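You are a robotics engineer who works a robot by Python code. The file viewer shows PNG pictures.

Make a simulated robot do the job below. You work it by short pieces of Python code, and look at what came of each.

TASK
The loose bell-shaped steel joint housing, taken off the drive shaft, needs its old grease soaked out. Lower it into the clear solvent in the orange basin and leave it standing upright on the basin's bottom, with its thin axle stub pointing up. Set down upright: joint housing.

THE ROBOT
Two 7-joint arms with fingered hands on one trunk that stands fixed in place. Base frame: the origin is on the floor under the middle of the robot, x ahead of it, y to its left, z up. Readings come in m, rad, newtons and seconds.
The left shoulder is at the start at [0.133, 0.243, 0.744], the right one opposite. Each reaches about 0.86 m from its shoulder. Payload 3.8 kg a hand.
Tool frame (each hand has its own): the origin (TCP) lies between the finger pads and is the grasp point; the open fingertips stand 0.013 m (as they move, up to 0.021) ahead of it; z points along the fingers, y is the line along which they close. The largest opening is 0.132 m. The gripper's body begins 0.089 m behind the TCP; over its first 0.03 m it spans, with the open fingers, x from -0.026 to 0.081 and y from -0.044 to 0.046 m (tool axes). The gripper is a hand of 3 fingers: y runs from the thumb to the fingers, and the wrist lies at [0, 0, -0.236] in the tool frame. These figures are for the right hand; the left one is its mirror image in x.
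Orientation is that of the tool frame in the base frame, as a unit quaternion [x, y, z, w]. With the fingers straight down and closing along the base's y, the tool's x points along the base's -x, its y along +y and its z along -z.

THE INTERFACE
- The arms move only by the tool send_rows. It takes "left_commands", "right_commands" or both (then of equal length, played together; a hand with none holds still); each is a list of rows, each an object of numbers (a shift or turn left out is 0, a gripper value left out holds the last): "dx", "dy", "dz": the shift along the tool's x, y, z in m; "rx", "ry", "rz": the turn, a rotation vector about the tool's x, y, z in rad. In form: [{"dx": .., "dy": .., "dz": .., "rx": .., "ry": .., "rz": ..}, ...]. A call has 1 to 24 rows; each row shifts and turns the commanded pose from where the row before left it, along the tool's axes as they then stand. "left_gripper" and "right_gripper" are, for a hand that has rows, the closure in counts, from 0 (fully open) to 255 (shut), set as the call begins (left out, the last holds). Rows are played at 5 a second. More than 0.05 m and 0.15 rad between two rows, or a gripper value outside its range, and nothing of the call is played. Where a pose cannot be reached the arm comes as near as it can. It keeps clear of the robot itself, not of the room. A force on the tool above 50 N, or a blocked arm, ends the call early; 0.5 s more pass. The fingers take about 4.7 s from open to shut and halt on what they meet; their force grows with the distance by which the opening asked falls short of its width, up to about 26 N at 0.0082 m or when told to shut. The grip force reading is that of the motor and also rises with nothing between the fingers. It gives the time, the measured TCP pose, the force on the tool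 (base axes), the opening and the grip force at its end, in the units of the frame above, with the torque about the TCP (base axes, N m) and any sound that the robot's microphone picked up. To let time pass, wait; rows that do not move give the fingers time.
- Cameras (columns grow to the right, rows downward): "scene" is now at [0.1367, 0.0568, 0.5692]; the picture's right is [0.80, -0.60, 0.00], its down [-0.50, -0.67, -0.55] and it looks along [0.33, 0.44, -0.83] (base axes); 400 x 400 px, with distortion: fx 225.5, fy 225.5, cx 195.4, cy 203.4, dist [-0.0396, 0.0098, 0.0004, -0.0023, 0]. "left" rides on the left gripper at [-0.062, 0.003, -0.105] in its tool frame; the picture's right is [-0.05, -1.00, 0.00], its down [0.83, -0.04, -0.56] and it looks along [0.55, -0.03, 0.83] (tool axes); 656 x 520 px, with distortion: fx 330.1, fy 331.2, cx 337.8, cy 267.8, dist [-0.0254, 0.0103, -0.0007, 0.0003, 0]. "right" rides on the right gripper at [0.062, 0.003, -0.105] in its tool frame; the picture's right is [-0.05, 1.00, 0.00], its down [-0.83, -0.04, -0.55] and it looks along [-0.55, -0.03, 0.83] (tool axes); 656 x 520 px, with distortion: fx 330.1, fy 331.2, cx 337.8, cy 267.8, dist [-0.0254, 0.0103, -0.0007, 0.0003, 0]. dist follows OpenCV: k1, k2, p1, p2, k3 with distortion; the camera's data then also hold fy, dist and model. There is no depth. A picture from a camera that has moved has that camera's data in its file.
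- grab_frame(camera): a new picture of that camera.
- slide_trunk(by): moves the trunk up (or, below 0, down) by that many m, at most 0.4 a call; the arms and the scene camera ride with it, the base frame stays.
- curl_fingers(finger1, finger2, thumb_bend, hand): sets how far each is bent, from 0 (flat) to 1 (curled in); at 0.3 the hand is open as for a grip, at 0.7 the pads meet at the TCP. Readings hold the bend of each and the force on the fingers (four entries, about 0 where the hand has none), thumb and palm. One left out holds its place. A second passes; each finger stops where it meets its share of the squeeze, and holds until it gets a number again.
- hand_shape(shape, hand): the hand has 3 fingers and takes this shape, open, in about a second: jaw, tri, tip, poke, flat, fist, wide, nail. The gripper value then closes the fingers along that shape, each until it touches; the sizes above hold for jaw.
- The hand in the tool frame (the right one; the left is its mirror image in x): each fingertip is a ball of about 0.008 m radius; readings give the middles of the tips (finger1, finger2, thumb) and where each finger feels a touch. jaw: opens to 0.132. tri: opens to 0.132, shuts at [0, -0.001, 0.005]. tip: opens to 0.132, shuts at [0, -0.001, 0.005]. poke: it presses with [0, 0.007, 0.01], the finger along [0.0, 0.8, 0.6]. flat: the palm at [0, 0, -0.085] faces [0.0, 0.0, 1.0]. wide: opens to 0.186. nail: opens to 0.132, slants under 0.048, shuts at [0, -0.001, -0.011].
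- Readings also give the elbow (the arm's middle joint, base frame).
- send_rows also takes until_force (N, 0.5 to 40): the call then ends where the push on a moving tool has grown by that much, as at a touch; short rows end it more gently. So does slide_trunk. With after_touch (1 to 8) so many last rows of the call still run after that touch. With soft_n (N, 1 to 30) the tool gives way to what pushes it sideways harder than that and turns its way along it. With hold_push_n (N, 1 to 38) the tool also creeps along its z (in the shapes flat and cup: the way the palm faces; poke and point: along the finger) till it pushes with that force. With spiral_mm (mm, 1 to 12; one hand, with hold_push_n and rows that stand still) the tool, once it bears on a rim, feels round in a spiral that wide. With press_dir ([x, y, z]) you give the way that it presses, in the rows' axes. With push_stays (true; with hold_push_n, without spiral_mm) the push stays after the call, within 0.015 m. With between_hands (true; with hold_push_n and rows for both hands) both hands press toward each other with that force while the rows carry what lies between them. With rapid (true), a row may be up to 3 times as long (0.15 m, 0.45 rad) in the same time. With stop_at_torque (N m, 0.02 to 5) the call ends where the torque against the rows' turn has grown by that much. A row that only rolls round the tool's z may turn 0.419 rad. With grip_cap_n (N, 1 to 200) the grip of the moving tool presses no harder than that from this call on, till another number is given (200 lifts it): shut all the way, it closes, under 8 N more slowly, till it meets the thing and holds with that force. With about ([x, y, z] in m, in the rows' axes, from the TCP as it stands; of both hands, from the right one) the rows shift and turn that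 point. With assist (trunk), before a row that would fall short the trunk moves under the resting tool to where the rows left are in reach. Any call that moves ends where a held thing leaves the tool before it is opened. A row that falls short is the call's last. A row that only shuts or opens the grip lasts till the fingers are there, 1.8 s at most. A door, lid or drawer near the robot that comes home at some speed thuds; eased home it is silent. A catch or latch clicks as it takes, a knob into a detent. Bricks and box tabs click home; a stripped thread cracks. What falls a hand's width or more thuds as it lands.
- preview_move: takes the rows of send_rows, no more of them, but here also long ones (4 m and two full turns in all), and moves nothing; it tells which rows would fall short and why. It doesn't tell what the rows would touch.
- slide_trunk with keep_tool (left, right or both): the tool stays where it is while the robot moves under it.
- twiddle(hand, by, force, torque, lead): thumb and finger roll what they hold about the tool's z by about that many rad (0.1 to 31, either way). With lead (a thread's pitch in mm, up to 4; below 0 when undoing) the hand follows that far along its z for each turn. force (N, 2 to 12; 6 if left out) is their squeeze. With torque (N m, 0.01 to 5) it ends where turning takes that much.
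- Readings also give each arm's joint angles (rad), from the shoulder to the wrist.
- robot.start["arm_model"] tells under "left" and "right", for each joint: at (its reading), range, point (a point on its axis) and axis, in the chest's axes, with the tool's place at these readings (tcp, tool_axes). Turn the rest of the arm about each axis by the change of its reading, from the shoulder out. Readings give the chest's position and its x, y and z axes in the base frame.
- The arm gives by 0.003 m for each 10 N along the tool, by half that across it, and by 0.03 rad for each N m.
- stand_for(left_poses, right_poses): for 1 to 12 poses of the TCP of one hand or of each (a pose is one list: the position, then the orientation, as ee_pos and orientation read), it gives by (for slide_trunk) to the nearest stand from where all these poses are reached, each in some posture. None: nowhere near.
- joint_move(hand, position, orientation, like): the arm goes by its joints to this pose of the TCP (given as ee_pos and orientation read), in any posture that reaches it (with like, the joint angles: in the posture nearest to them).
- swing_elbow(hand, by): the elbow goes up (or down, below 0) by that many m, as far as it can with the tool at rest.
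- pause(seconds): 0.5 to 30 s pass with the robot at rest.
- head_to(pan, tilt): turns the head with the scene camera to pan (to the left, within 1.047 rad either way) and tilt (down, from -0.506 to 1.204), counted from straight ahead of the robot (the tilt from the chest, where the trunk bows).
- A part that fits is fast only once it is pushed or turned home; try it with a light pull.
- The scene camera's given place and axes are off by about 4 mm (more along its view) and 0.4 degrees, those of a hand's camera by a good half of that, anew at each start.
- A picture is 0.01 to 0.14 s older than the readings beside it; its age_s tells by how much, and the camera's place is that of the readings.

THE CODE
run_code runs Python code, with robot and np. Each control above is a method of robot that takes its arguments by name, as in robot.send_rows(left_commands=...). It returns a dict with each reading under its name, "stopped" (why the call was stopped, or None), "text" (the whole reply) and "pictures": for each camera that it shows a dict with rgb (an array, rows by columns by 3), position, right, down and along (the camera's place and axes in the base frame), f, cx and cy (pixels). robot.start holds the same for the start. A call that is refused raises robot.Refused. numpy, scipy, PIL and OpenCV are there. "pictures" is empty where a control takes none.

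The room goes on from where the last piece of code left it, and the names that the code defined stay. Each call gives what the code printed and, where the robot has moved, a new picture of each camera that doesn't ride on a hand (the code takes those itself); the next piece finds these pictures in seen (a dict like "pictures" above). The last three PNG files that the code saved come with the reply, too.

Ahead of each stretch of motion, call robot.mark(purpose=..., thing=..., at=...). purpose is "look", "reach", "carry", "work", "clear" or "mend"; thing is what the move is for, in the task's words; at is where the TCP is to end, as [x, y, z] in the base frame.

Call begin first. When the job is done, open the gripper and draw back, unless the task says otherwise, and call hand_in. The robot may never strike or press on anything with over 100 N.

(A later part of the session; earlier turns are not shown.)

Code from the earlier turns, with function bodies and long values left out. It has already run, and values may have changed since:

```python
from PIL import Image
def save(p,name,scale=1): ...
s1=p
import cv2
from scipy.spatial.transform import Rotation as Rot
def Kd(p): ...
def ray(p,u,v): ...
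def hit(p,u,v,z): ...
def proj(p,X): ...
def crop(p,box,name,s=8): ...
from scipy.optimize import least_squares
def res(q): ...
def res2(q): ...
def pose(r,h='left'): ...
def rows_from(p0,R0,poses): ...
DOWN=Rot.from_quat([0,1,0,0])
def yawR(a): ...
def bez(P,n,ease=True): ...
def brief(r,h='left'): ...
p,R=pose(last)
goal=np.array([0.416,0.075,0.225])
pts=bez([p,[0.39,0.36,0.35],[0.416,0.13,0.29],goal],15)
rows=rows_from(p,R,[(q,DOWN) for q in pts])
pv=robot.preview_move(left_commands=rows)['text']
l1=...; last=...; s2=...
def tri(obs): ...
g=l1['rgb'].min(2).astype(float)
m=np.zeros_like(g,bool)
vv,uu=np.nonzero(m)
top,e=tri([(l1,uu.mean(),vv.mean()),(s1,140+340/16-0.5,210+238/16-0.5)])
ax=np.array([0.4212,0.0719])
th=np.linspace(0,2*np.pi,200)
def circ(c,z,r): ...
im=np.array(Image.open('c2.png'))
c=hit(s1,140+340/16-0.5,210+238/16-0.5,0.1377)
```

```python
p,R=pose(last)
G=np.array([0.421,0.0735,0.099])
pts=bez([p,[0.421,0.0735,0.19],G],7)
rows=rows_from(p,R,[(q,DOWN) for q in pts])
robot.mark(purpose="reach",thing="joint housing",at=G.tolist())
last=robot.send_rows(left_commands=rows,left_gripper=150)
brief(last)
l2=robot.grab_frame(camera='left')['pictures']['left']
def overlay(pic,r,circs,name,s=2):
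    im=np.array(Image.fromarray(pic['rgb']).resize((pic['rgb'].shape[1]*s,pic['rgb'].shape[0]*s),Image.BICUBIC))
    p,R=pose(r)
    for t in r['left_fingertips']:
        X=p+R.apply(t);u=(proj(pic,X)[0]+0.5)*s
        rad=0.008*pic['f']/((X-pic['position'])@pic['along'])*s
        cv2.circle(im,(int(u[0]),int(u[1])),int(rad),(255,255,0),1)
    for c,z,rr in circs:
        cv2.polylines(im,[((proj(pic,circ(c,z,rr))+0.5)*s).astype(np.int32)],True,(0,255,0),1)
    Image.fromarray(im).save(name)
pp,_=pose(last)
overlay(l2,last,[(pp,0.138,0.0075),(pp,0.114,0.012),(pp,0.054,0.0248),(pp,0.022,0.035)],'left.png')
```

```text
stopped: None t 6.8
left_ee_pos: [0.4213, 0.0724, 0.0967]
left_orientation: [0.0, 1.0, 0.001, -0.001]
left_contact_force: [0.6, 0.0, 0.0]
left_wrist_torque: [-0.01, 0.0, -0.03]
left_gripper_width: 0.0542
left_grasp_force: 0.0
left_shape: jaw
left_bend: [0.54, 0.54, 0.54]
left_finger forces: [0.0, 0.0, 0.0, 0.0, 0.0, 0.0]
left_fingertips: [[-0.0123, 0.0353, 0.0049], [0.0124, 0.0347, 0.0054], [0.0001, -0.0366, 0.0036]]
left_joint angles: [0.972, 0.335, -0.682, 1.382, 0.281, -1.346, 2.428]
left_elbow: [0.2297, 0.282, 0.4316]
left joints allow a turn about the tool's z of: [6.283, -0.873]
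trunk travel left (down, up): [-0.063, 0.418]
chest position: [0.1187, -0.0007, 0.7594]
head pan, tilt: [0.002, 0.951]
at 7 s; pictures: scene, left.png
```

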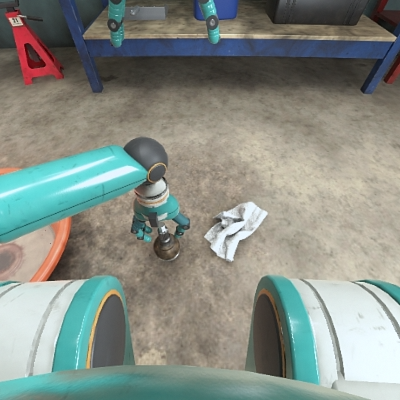

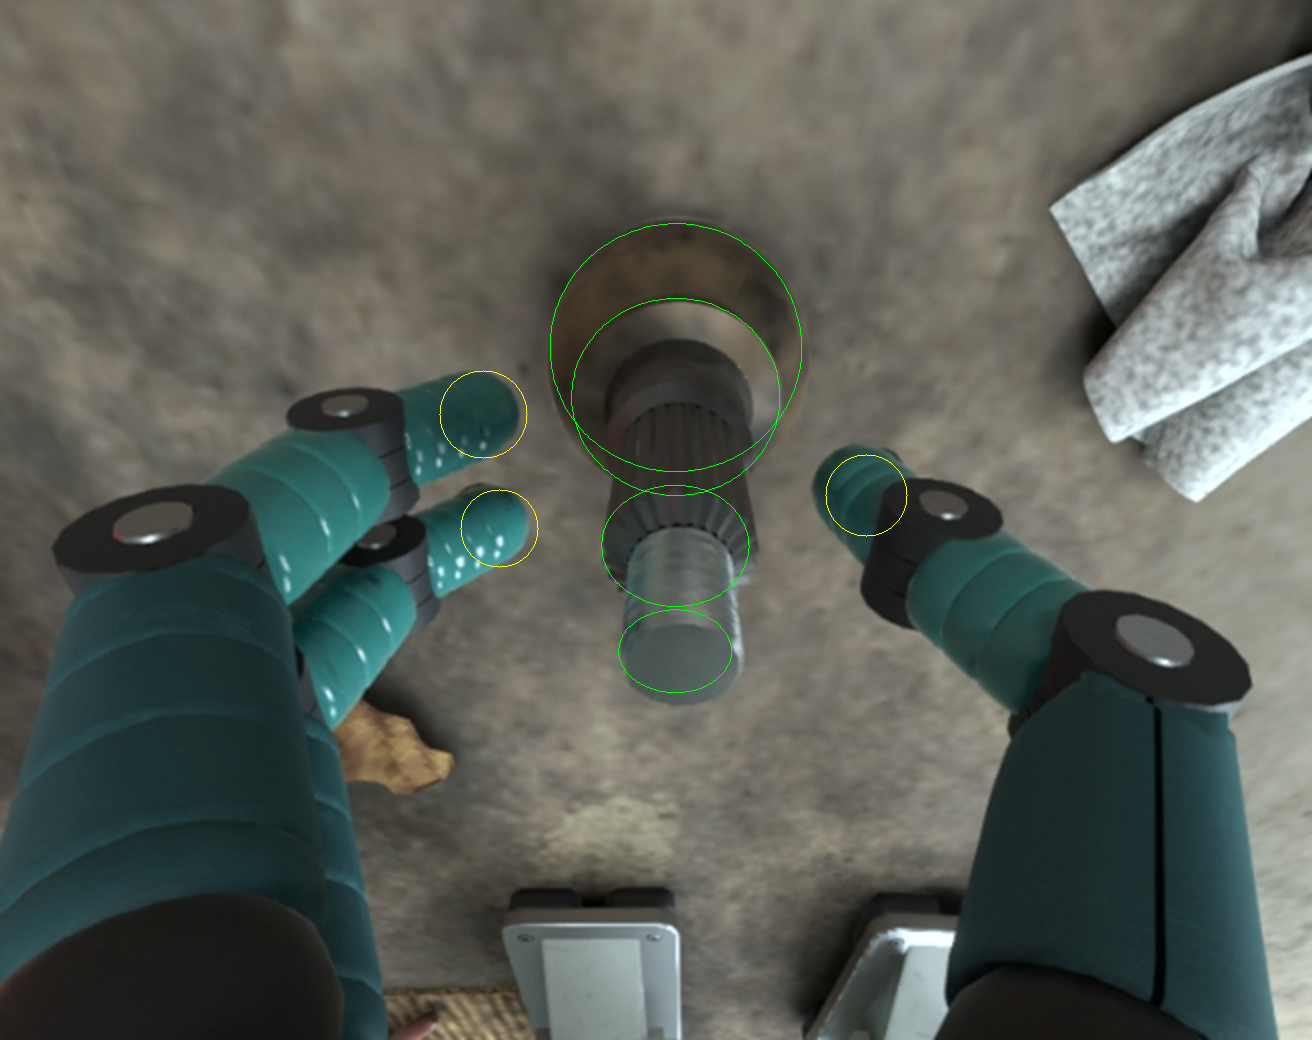

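```python
robot.mark(purpose="reach",thing="joint housing",at=[0.421,0.070,0.097])
last=robot.send_rows(left_commands=[dict(dy=-0.0025)]+[dict(dx=0.0)]*7,left_gripper=255)
brief(last)
l3=robot.grab_frame(camera='left')['pictures']['left']
pp,_=pose(last);grasp=last
overlay(l3,last,[(pp,0.138,0.0075),(pp,0.114,0.012),(pp,0.054,0.0248),(pp,0.022,0.035)],'left.png')
```

```text
stopped: None t 8.8
left_ee_pos: [0.4219, 0.0705, 0.0982]
left_orientation: [0.0, 1.0, 0.001, 0.0]
left_contact_force: [0.5, 0.8, 0.5]
left_mean force: [0.02, 0.02, -0.07]
left_wrist_torque: [0.02, 0.03, -0.01]
left_gripper_width: 0.0179
left_grasp_force: 4.5
left_shape: jaw
left_bend: [0.67, 0.65, 0.63]
left_finger forces: [0.8, 0.3, 0.0, 0.1, 0.4, 0.0]
left_fingertips: [[-0.0119, 0.0142, 0.0046], [0.0125, 0.0174, 0.0045], [-0.0005, -0.02, 0.004]]
left_touch: [[-0.0067, 0.0073, 0.0049], -, [0.0008, -0.0118, 0.0036]]
left_joint angles: [0.976, 0.332, -0.682, 1.379, 0.279, -1.347, 2.428]
left_elbow: [0.2316, 0.2821, 0.428]
left joints allow a turn about the tool's z of: [6.283, -0.873]
trunk travel left (down, up): [-0.063, 0.418]
chest position: [0.1187, -0.0007, 0.7594]
head pan, tilt: [0.002, 0.951]
at 9 s; pictures: scene, left.png
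```

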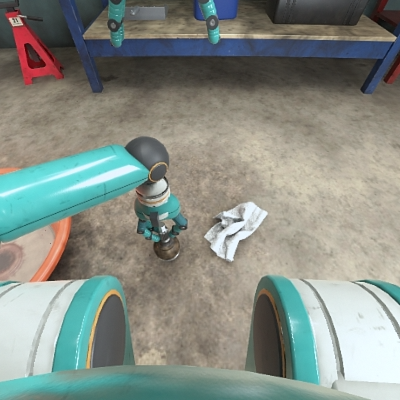

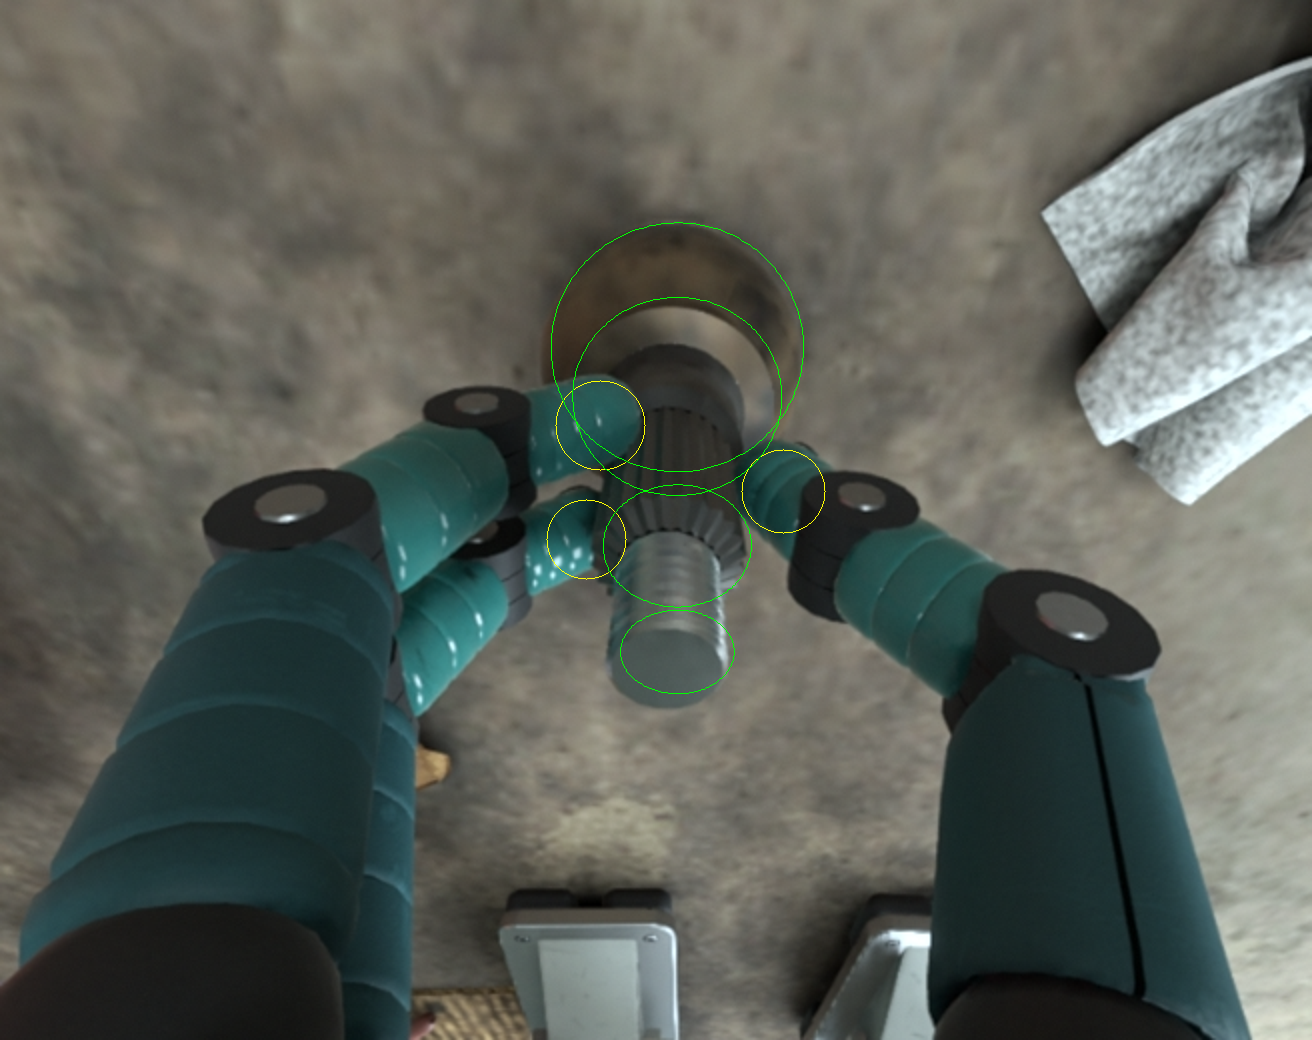

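```python
last=robot.pause(seconds=0.6)
brief(last)
```

```text
stopped: None t 9.4
left_ee_pos: [0.4214, 0.0708, 0.0965]
left_orientation: [0.0, 1.0, 0.001, 0.0]
left_contact_force: [-0.2, 0.6, -0.2]
left_mean force: [0.43, 0.43, -0.18]
left_wrist_torque: [-0.02, 0.04, 0.0]
left_gripper_width: 0.017
left_grasp_force: 19.7
left_shape: jaw
left_bend: [0.68, 0.66, 0.64]
left_finger forces: [6.9, 7.4, 0.0, 0.0, 13.7, 0.1]
left_fingertips: [[-0.0112, 0.0116, 0.0042], [0.0115, 0.0151, 0.0052], [0.0, -0.0182, 0.0028]]
left_touch: [[-0.0079, 0.0077, 0.0042], [0.0088, 0.0098, 0.0041], [0.0001, -0.0121, 0.0021]]
left_joint angles: [0.977, 0.33, -0.682, 1.375, 0.279, -1.346, 2.428]
left_elbow: [0.2292, 0.2786, 0.4237]
trunk travel left (down, up): [-0.063, 0.418]
chest position: [0.1187, -0.0007, 0.7593]
head pan, tilt: [0.002, 0.951]
at 9 s; pictures: scene
```

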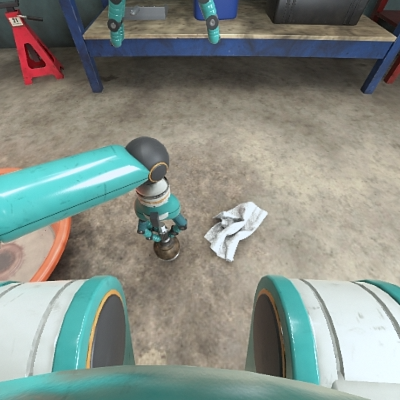

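```python
l3=robot.grab_frame(camera='left')['pictures']['left'];grasp=last
robot.mark(purpose="carry",thing="joint housing",at=[0.383,0.512,0.101])
last=robot.send_rows(left_commands=[dict(dz=-d) for d in (0.003,0.006,0.01,0.014)])
brief(last)
l4=robot.grab_frame(camera='left')['pictures']['left']
Image.fromarray(np.hstack([l3['rgb'][80:400,200:480],l4['rgb'][80:400,200:480]])).resize((1400,800),Image.BICUBIC).save('left.png')
s3=robot.grab_frame(camera='scene')['pictures']['scene'];crop(s3,(120,180,210,270),'c2.png',10)
```

```text
stopped: None t 10.7
left_ee_pos: [0.421, 0.0702, 0.1309]
left_orientation: [0.0, 1.0, 0.001, 0.0]
left_contact_force: [0.2, 0.0, -7.7]
left_wrist_torque: [-0.04, 0.04, 0.02]
left_gripper_width: 0.0158
left_grasp_force: 26.2
left_shape: jaw
left_bend: [0.69, 0.66, 0.64]
left_finger forces: [13.1, 15.4, 0.0, 0.0, 20.9, 0.0]
left_fingertips: [[-0.0124, 0.0101, 0.0045], [0.0115, 0.0151, 0.0052], [0.0005, -0.0164, 0.0029]]
left_touch: [[-0.0063, 0.0072, 0.0032], [0.0093, 0.0102, 0.0056], [-0.0004, -0.0113, 0.0041]]
left_joint angles: [0.958, 0.354, -0.661, 1.522, 0.281, -1.461, 2.44]
left_elbow: [0.2237, 0.2885, 0.4253]
left joints allow a turn about the tool's z of: [6.283, -0.873]
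trunk travel left (down, up): [-0.063, 0.418]
chest position: [0.1189, -0.0007, 0.7593]
head pan, tilt: [0.002, 0.951]
at 11 s; pictures: scene, left.png, c2.png
```

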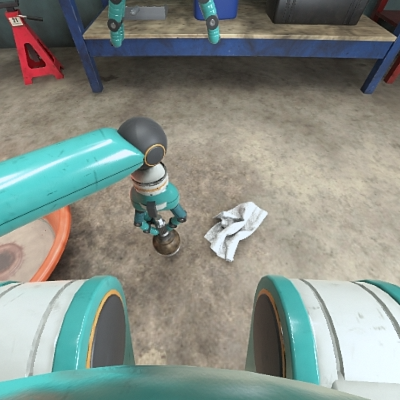

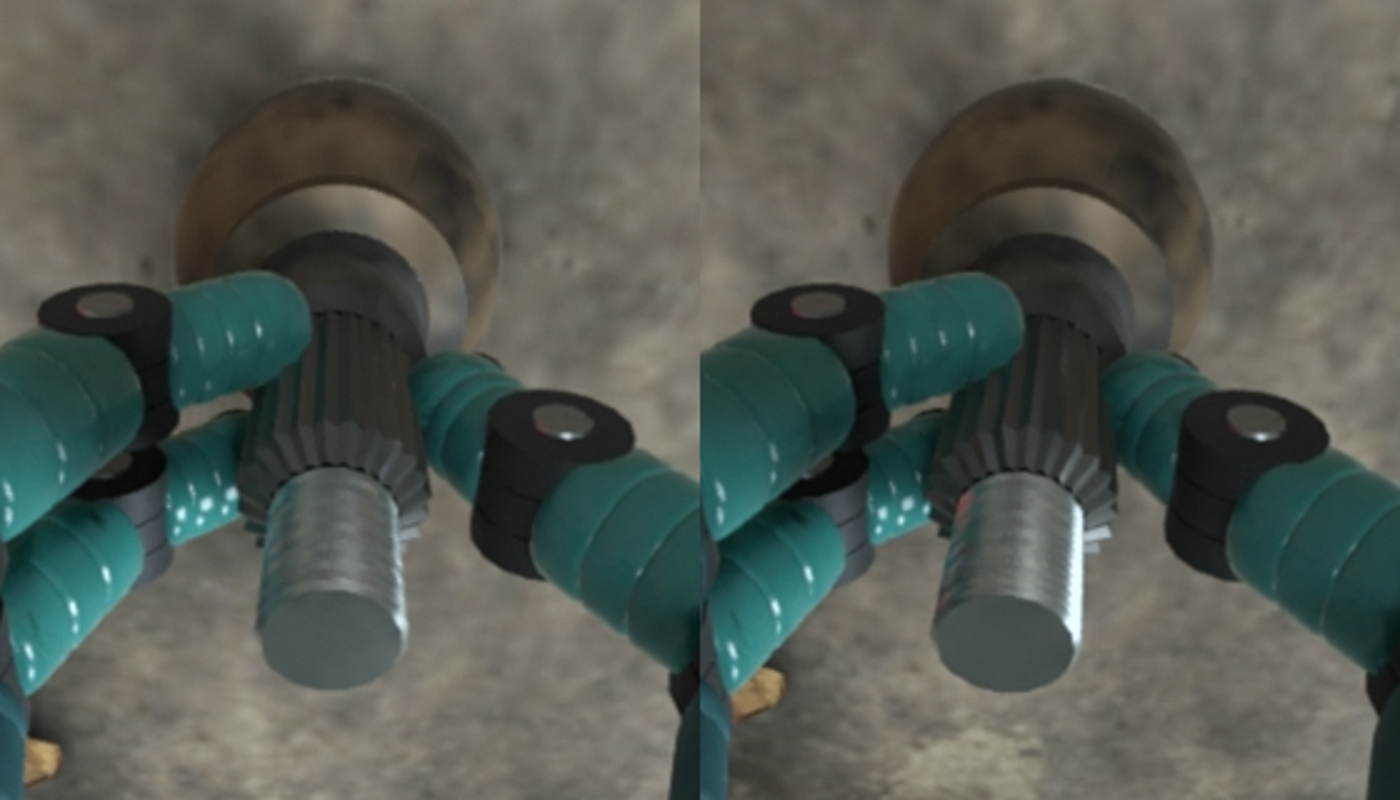

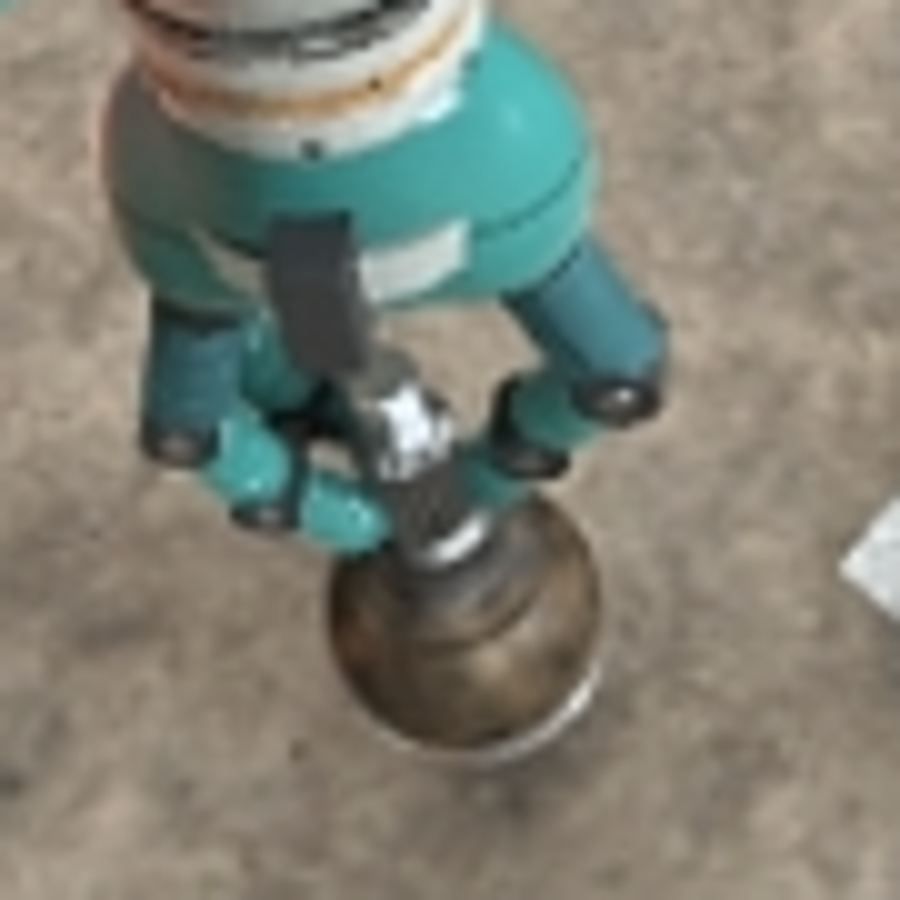

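```python
p,R=pose(last)
goal=np.array([0.383,0.512,0.17])
pts=bez([p,[0.421,0.075,0.35],[0.383,0.51,0.37],goal],22)
for q in pts: print(np.round(q,3),'r',round(np.hypot(q[0]-0.38,q[1]-0.513),3),'bottom',round(q[2]-0.098,3))
rows=rows_from(p,R,[(q,DOWN) for q in pts])
print(max(np.linalg.norm([w['dx'],w['dy'],w['dz']]) for w in rows))
pv=robot.preview_move(left_commands=rows)['text'];print(pv)
ok=all(q[2]-0.098>0.17 for q in pts if 0.16<np.hypot(q[0]-0.38,q[1]-0.513)<0.285)
if ok and 'every row is in reach' in pv:
    last=robot.send_rows(left_commands=rows)
    brief(last)
    l5=robot.grab_frame(camera='left')['pictures']['left'];save(l5,'left.png',2)
    s4=robot.grab_frame(camera='scene')['pictures']['scene']
```

```text
[0.421 0.071 0.14 ] r 0.444 bottom 0.042
[0.421 0.072 0.154] r 0.443 bottom 0.056
[0.421 0.076 0.171] r 0.438 bottom 0.073
[0.42  0.084 0.192] r 0.43 bottom 0.094
[0.419 0.098 0.215] r 0.417 bottom 0.117
[0.417 0.117 0.237] r 0.398 bottom 0.139
[0.415 0.142 0.258] r 0.373 bottom 0.16
[0.412 0.172 0.276] r 0.342 bottom 0.178
[0.409 0.206 0.291] r 0.308 bottom 0.193
[0.406 0.243 0.301] r 0.271 bottom 0.203
[0.403 0.282 0.307] r 0.232 bottom 0.209
[0.4   0.321 0.308] r 0.193 bottom 0.21
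[0.396 0.359 0.305] r 0.155 bottom 0.207
[0.393 0.395 0.298] r 0.118 bottom 0.2
[0.39  0.428 0.286] r 0.085 bottom 0.188
[0.388 0.457 0.27 ] r 0.057 bottom 0.172
[0.386 0.479 0.251] r 0.034 bottom 0.153
[0.384 0.495 0.23 ] r 0.018 bottom 0.132
[0.384 0.505 0.21 ] r 0.009 bottom 0.112
[0.383 0.51  0.193] r 0.005 bottom 0.095
[0.383 0.512 0.179] r 0.003 bottom 0.081
[0.383 0.512 0.17 ] r 0.003 bottom 0.072
0.039118154210276125
every row is in reach
left fingertips at the last pose, as now bent (base frame): [[0.395, 0.523, 0.163], [0.371, 0.528, 0.162], [0.383, 0.496, 0.165]]
stopped: None t 15.6
left_ee_pos: [0.3822, 0.513, 0.1667]
left_orientation: [0.0, 1.0, -0.002, 0.0]
left_contact_force: [0.2, -0.3, -6.9]
left_wrist_torque: [0.02, -0.02, 0.0]
left_gripper_width: 0.0153
left_grasp_force: 25.7
left_shape: jaw
left_bend: [0.69, 0.66, 0.64]
left_finger forces: [12.4, 15.7, 0.0, 0.0, 20.8, 0.0]
left_fingertips: [[-0.0124, 0.0101, 0.0045], [0.0115, 0.0151, 0.0052], [0.0005, -0.0164, 0.0029]]
left_touch: [[-0.007, 0.0077, 0.0047], [0.0091, 0.0098, 0.0051], [-0.0005, -0.011, 0.0039]]
left_joint angles: [0.421, 0.902, 0.108, 1.485, 0.881, -1.194, 1.555]
left_elbow: [0.115, 0.4853, 0.5334]
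left joints allow a turn about the tool's z of: [4.887, -3.316]
trunk travel left (down, up): [-0.063, 0.418]
chest position: [0.1185, 0.0001, 0.7603]
head pan, tilt: [0.002, 0.951]
at 16 s; pictures: scene, left.png
```

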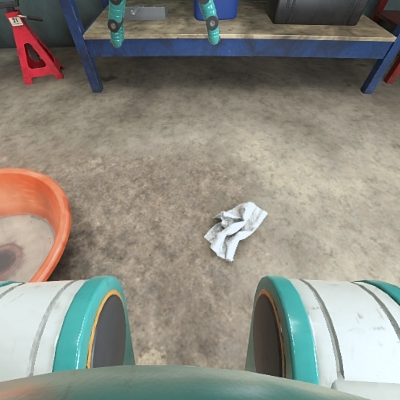

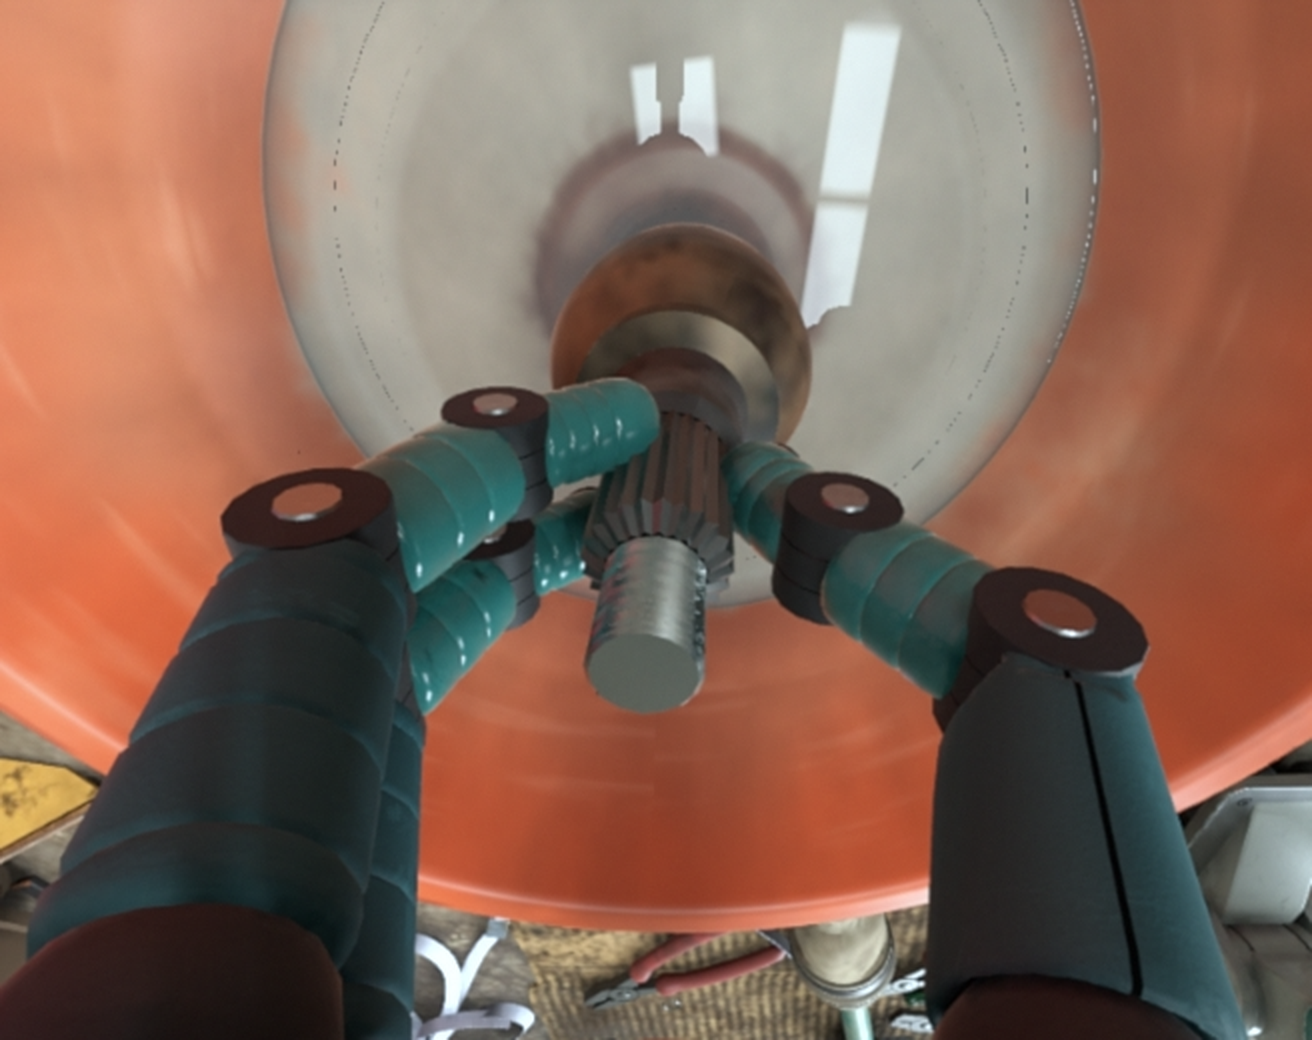

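```python
p,R=pose(last)
p0=np.array([0.383,0.512,0.169])
zs=[0.160,0.150,0.140,0.130,0.122,0.116,0.112,0.109,0.106,0.104,0.102,0.100,0.098,0.096,0.094,0.092]
poses=[(np.array([0.383,0.512,z]),Rot.from_euler('x',0.047*min(1,(i+1)/5))*DOWN) for i,z in enumerate(zs)]
rows=rows_from(p0,DOWN,poses)
robot.mark(purpose="carry",thing="joint housing",at=[0.383,0.512,0.101])
last=robot.send_rows(left_commands=rows,until_force=5)
brief(last)
l6=robot.grab_frame(camera='left')['pictures']['left'];save(l6,'left.png',2)
```

```text
stopped: stopped in row 12 (left hand): the force on the tool changed by as much as was asked; the commanded pose now lies on the row's line, as far along as the tool got t 19.4
left_ee_pos: [0.3833, 0.5132, 0.1042]
left_orientation: [0.0, 1.0, 0.022, -0.002]
left_contact_force: [0.1, -0.1, -6.3]
left_wrist_torque: [0.0, 0.01, 0.04]
left_gripper_width: 0.0157
left_grasp_force: 25.8
left_shape: jaw
left_bend: [0.69, 0.66, 0.64]
left_finger forces: [12.4, 17.1, 0.0, 0.0, 22.4, 0.1]
left_fingertips: [[-0.0124, 0.0101, 0.0045], [0.0121, 0.0138, 0.0043], [0.0005, -0.0164, 0.0029]]
left_touch: [[-0.0072, 0.0075, 0.0042], [0.0094, 0.0104, 0.0052], [-0.0002, -0.011, 0.0027]]
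left_joint angles: [0.539, 0.81, 0.014, 1.262, 0.766, -1.068, 1.511]
left_elbow: [0.134, 0.4573, 0.4993]
left joints allow a turn about the tool's z of: [4.887, -3.142]
trunk travel left (down, up): [-0.064, 0.418]
chest position: [0.1185, -0.0, 0.7603]
head pan, tilt: [0.002, 0.951]
stopped in row 12 (left hand): the force on the tool changed by as much as was asked; the commanded pose now lies on the row's line, as far along as the tool got
at 19 s; pictures: scene, left.png
```

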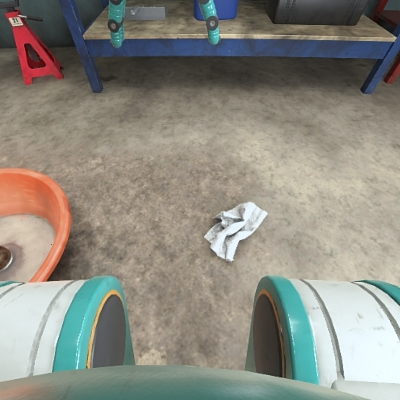

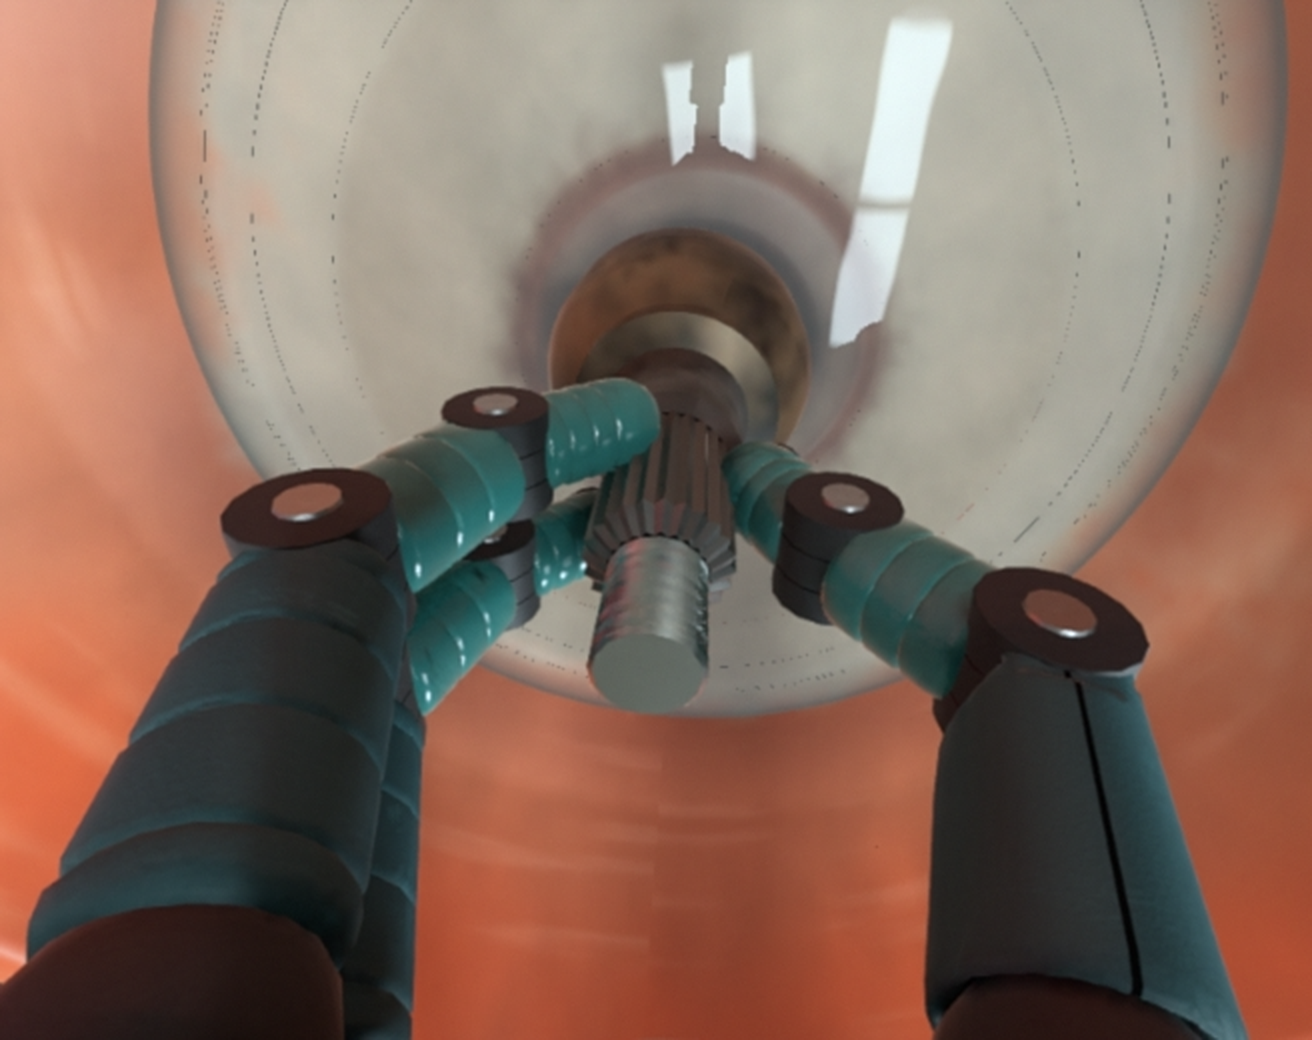

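```python
last=robot.send_rows(left_commands=[dict(dz=0.001),dict(dz=0.001),dict(dz=0.0),dict(dz=0.0)])
brief(last)
```

```text
stopped: None t 20.4
left_ee_pos: [0.3833, 0.5132, 0.1039]
left_orientation: [0.0, 1.0, 0.022, -0.001]
left_contact_force: [-1.6, 0.4, -0.1]
left_mean force: [-0.76, -0.25, -0.57]
left_wrist_torque: [0.0, -0.03, 0.0]
left_gripper_width: 0.0156
left_grasp_force: 26.1
left_shape: jaw
left_bend: [0.69, 0.67, 0.64]
left_finger forces: [12.1, 18.4, 0.1, 0.0, 23.1, 0.0]
left_fingertips: [[-0.0124, 0.0101, 0.0045], [0.0121, 0.0138, 0.0043], [0.0005, -0.0164, 0.0029]]
left_touch: [[-0.0071, 0.0083, 0.0035], [0.0087, 0.0101, 0.0043], [-0.0003, -0.0112, 0.0035]]
left_joint angles: [0.539, 0.808, 0.014, 1.26, 0.766, -1.066, 1.51]
left_elbow: [0.1333, 0.4592, 0.498]
left joints allow a turn about the tool's z of: [4.887, -3.142]
trunk travel left (down, up): [-0.064, 0.418]
chest position: [0.1183, -0.0002, 0.7603]
head pan, tilt: [0.002, 0.951]
at 20 s; pictures: scene
```

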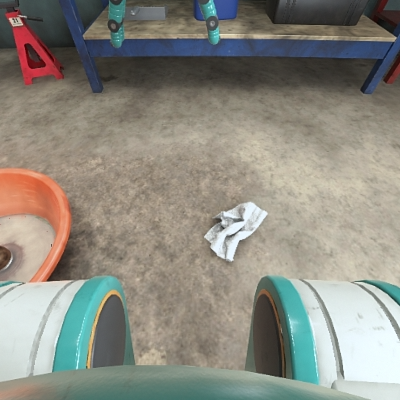

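```python
goal=np.array([0.383,0.513,0.33])
robot.mark(purpose="clear",thing="joint housing",at=goal.tolist())
last=robot.send_rows(left_commands=[dict(dz=0.0)]*6,left_gripper=110)
print(last['left_gripper_width'],last['left_finger forces'],last['left_contact_force'])
if last['left_gripper_width']>0.045 and max(last['left_finger forces'])<0.5:
    p,R=pose(last)
    pts=bez([p,goal],9)
    poses=[(q,Rot.from_euler('x',0.045*(1-(i+1)/9))*DOWN) for i,q in enumerate(pts)]
    last=robot.send_rows(left_commands=rows_from(p,R,poses),left_gripper=0)
brief(last)
l7=robot.grab_frame(camera='left')['pictures']['left'];save(l7,'left.png',2)
s5=robot.grab_frame(camera='scene')['pictures']['scene'];crop(s5,(0,150,100,300),'c2.png',6)
```

```text
0.0729 [0.0, 0.0, 0.1, 0.0, 0.0, 0.1] [-0.9, -1.1, 0.2]
stopped: None t 25.3
left_ee_pos: [0.3823, 0.5129, 0.328]
left_orientation: [0.0, 1.0, 0.001, 0.001]
left_contact_force: [-0.2, -0.8, 1.0]
left_wrist_torque: [0.01, -0.02, 0.02]
left_gripper_width: 0.1312
left_grasp_force: 0.1
left_shape: jaw
left_bend: [0.3, 0.3, 0.31]
left_finger forces: [0.0, 0.0, 0.0, 0.0, 0.0, 0.0]
left_fingertips: [[-0.0122, 0.0747, 0.0057], [0.0121, 0.0741, 0.0052], [0.0006, -0.0753, 0.0032]]
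left_joint angles: [0.187, 1.079, 0.445, 1.909, 1.08, -1.484, 1.717]
left_elbow: [0.0894, 0.5299, 0.6025]
left joints allow a turn about the tool's z of: [4.887, -1.745]
trunk travel left (down, up): [-0.064, 0.418]
chest position: [0.1185, -0.0002, 0.7598]
head pan, tilt: [0.002, 0.951]
at 25 s; pictures: scene, left.png, c2.png
```

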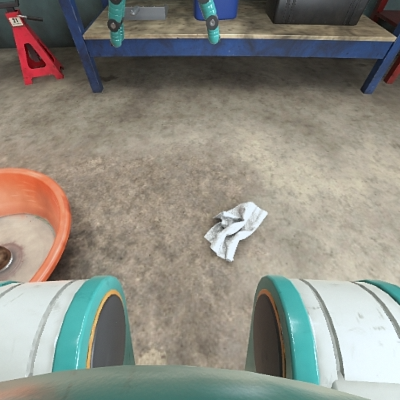

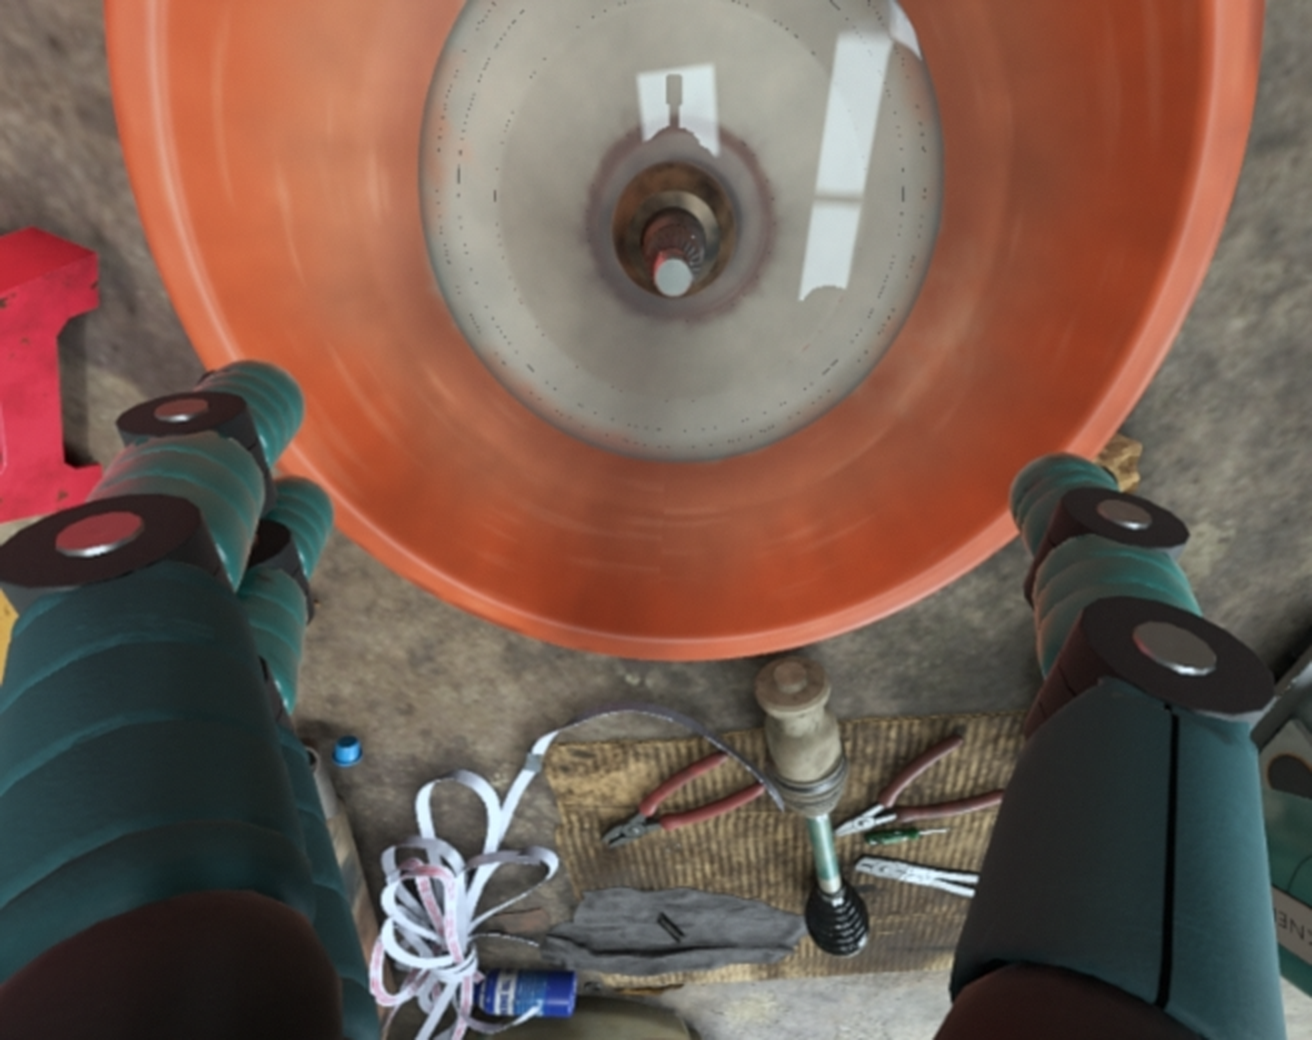

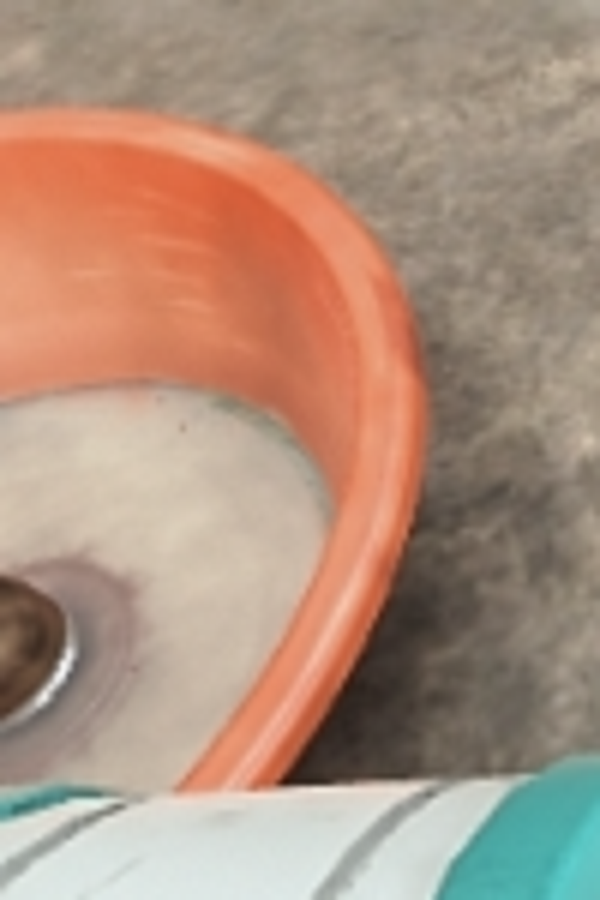

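```python
l8=robot.grab_frame(camera='left')['pictures']['left']
a=hit(l8,674/2-0.5,277/2-0.5,0.138+0.006);b=hit(l8,675/2-0.5,228/2-0.5,0.022+0.006)
print(a,b,'tilt deg',np.degrees(np.arctan2(np.linalg.norm((a-b)[:2]),0.116)))
crop(l8,(280,55,395,170),'c.png',8)
```

```text
[0.38181728 0.5142866  0.144     ] [0.3832263  0.51418413 0.028     ] tilt deg 0.697761224284336
at 25 s; pictures: c.png
```

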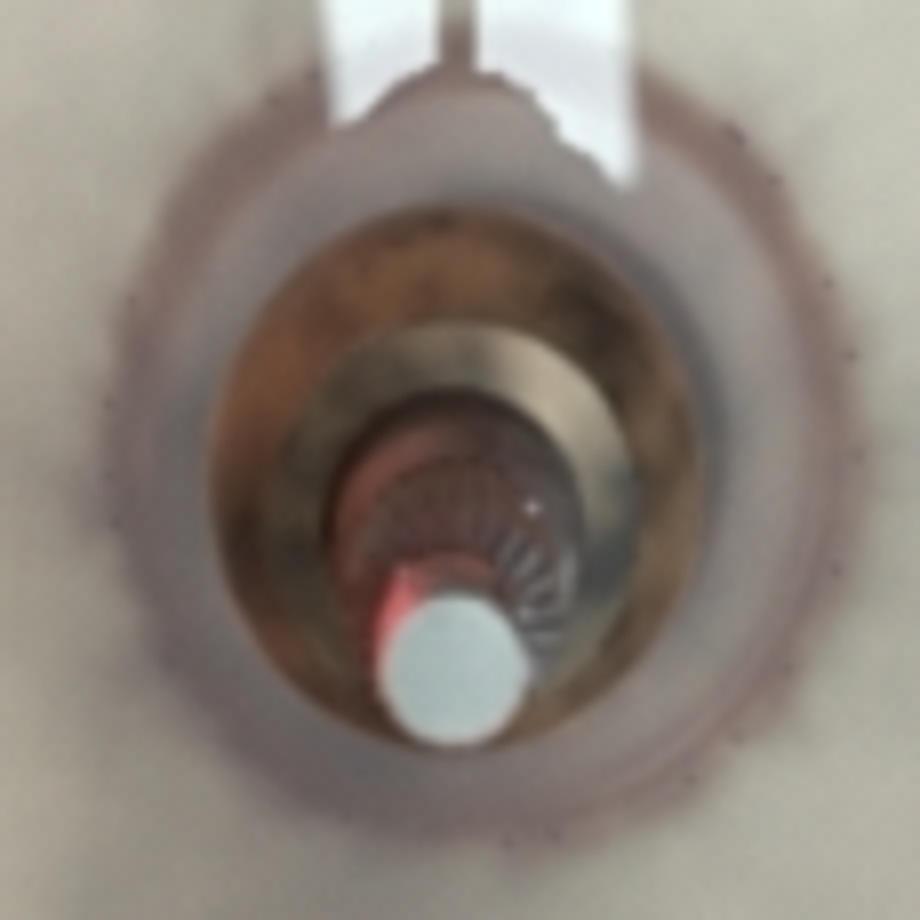

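Request:
hand_in()

```text
Handed in.
```

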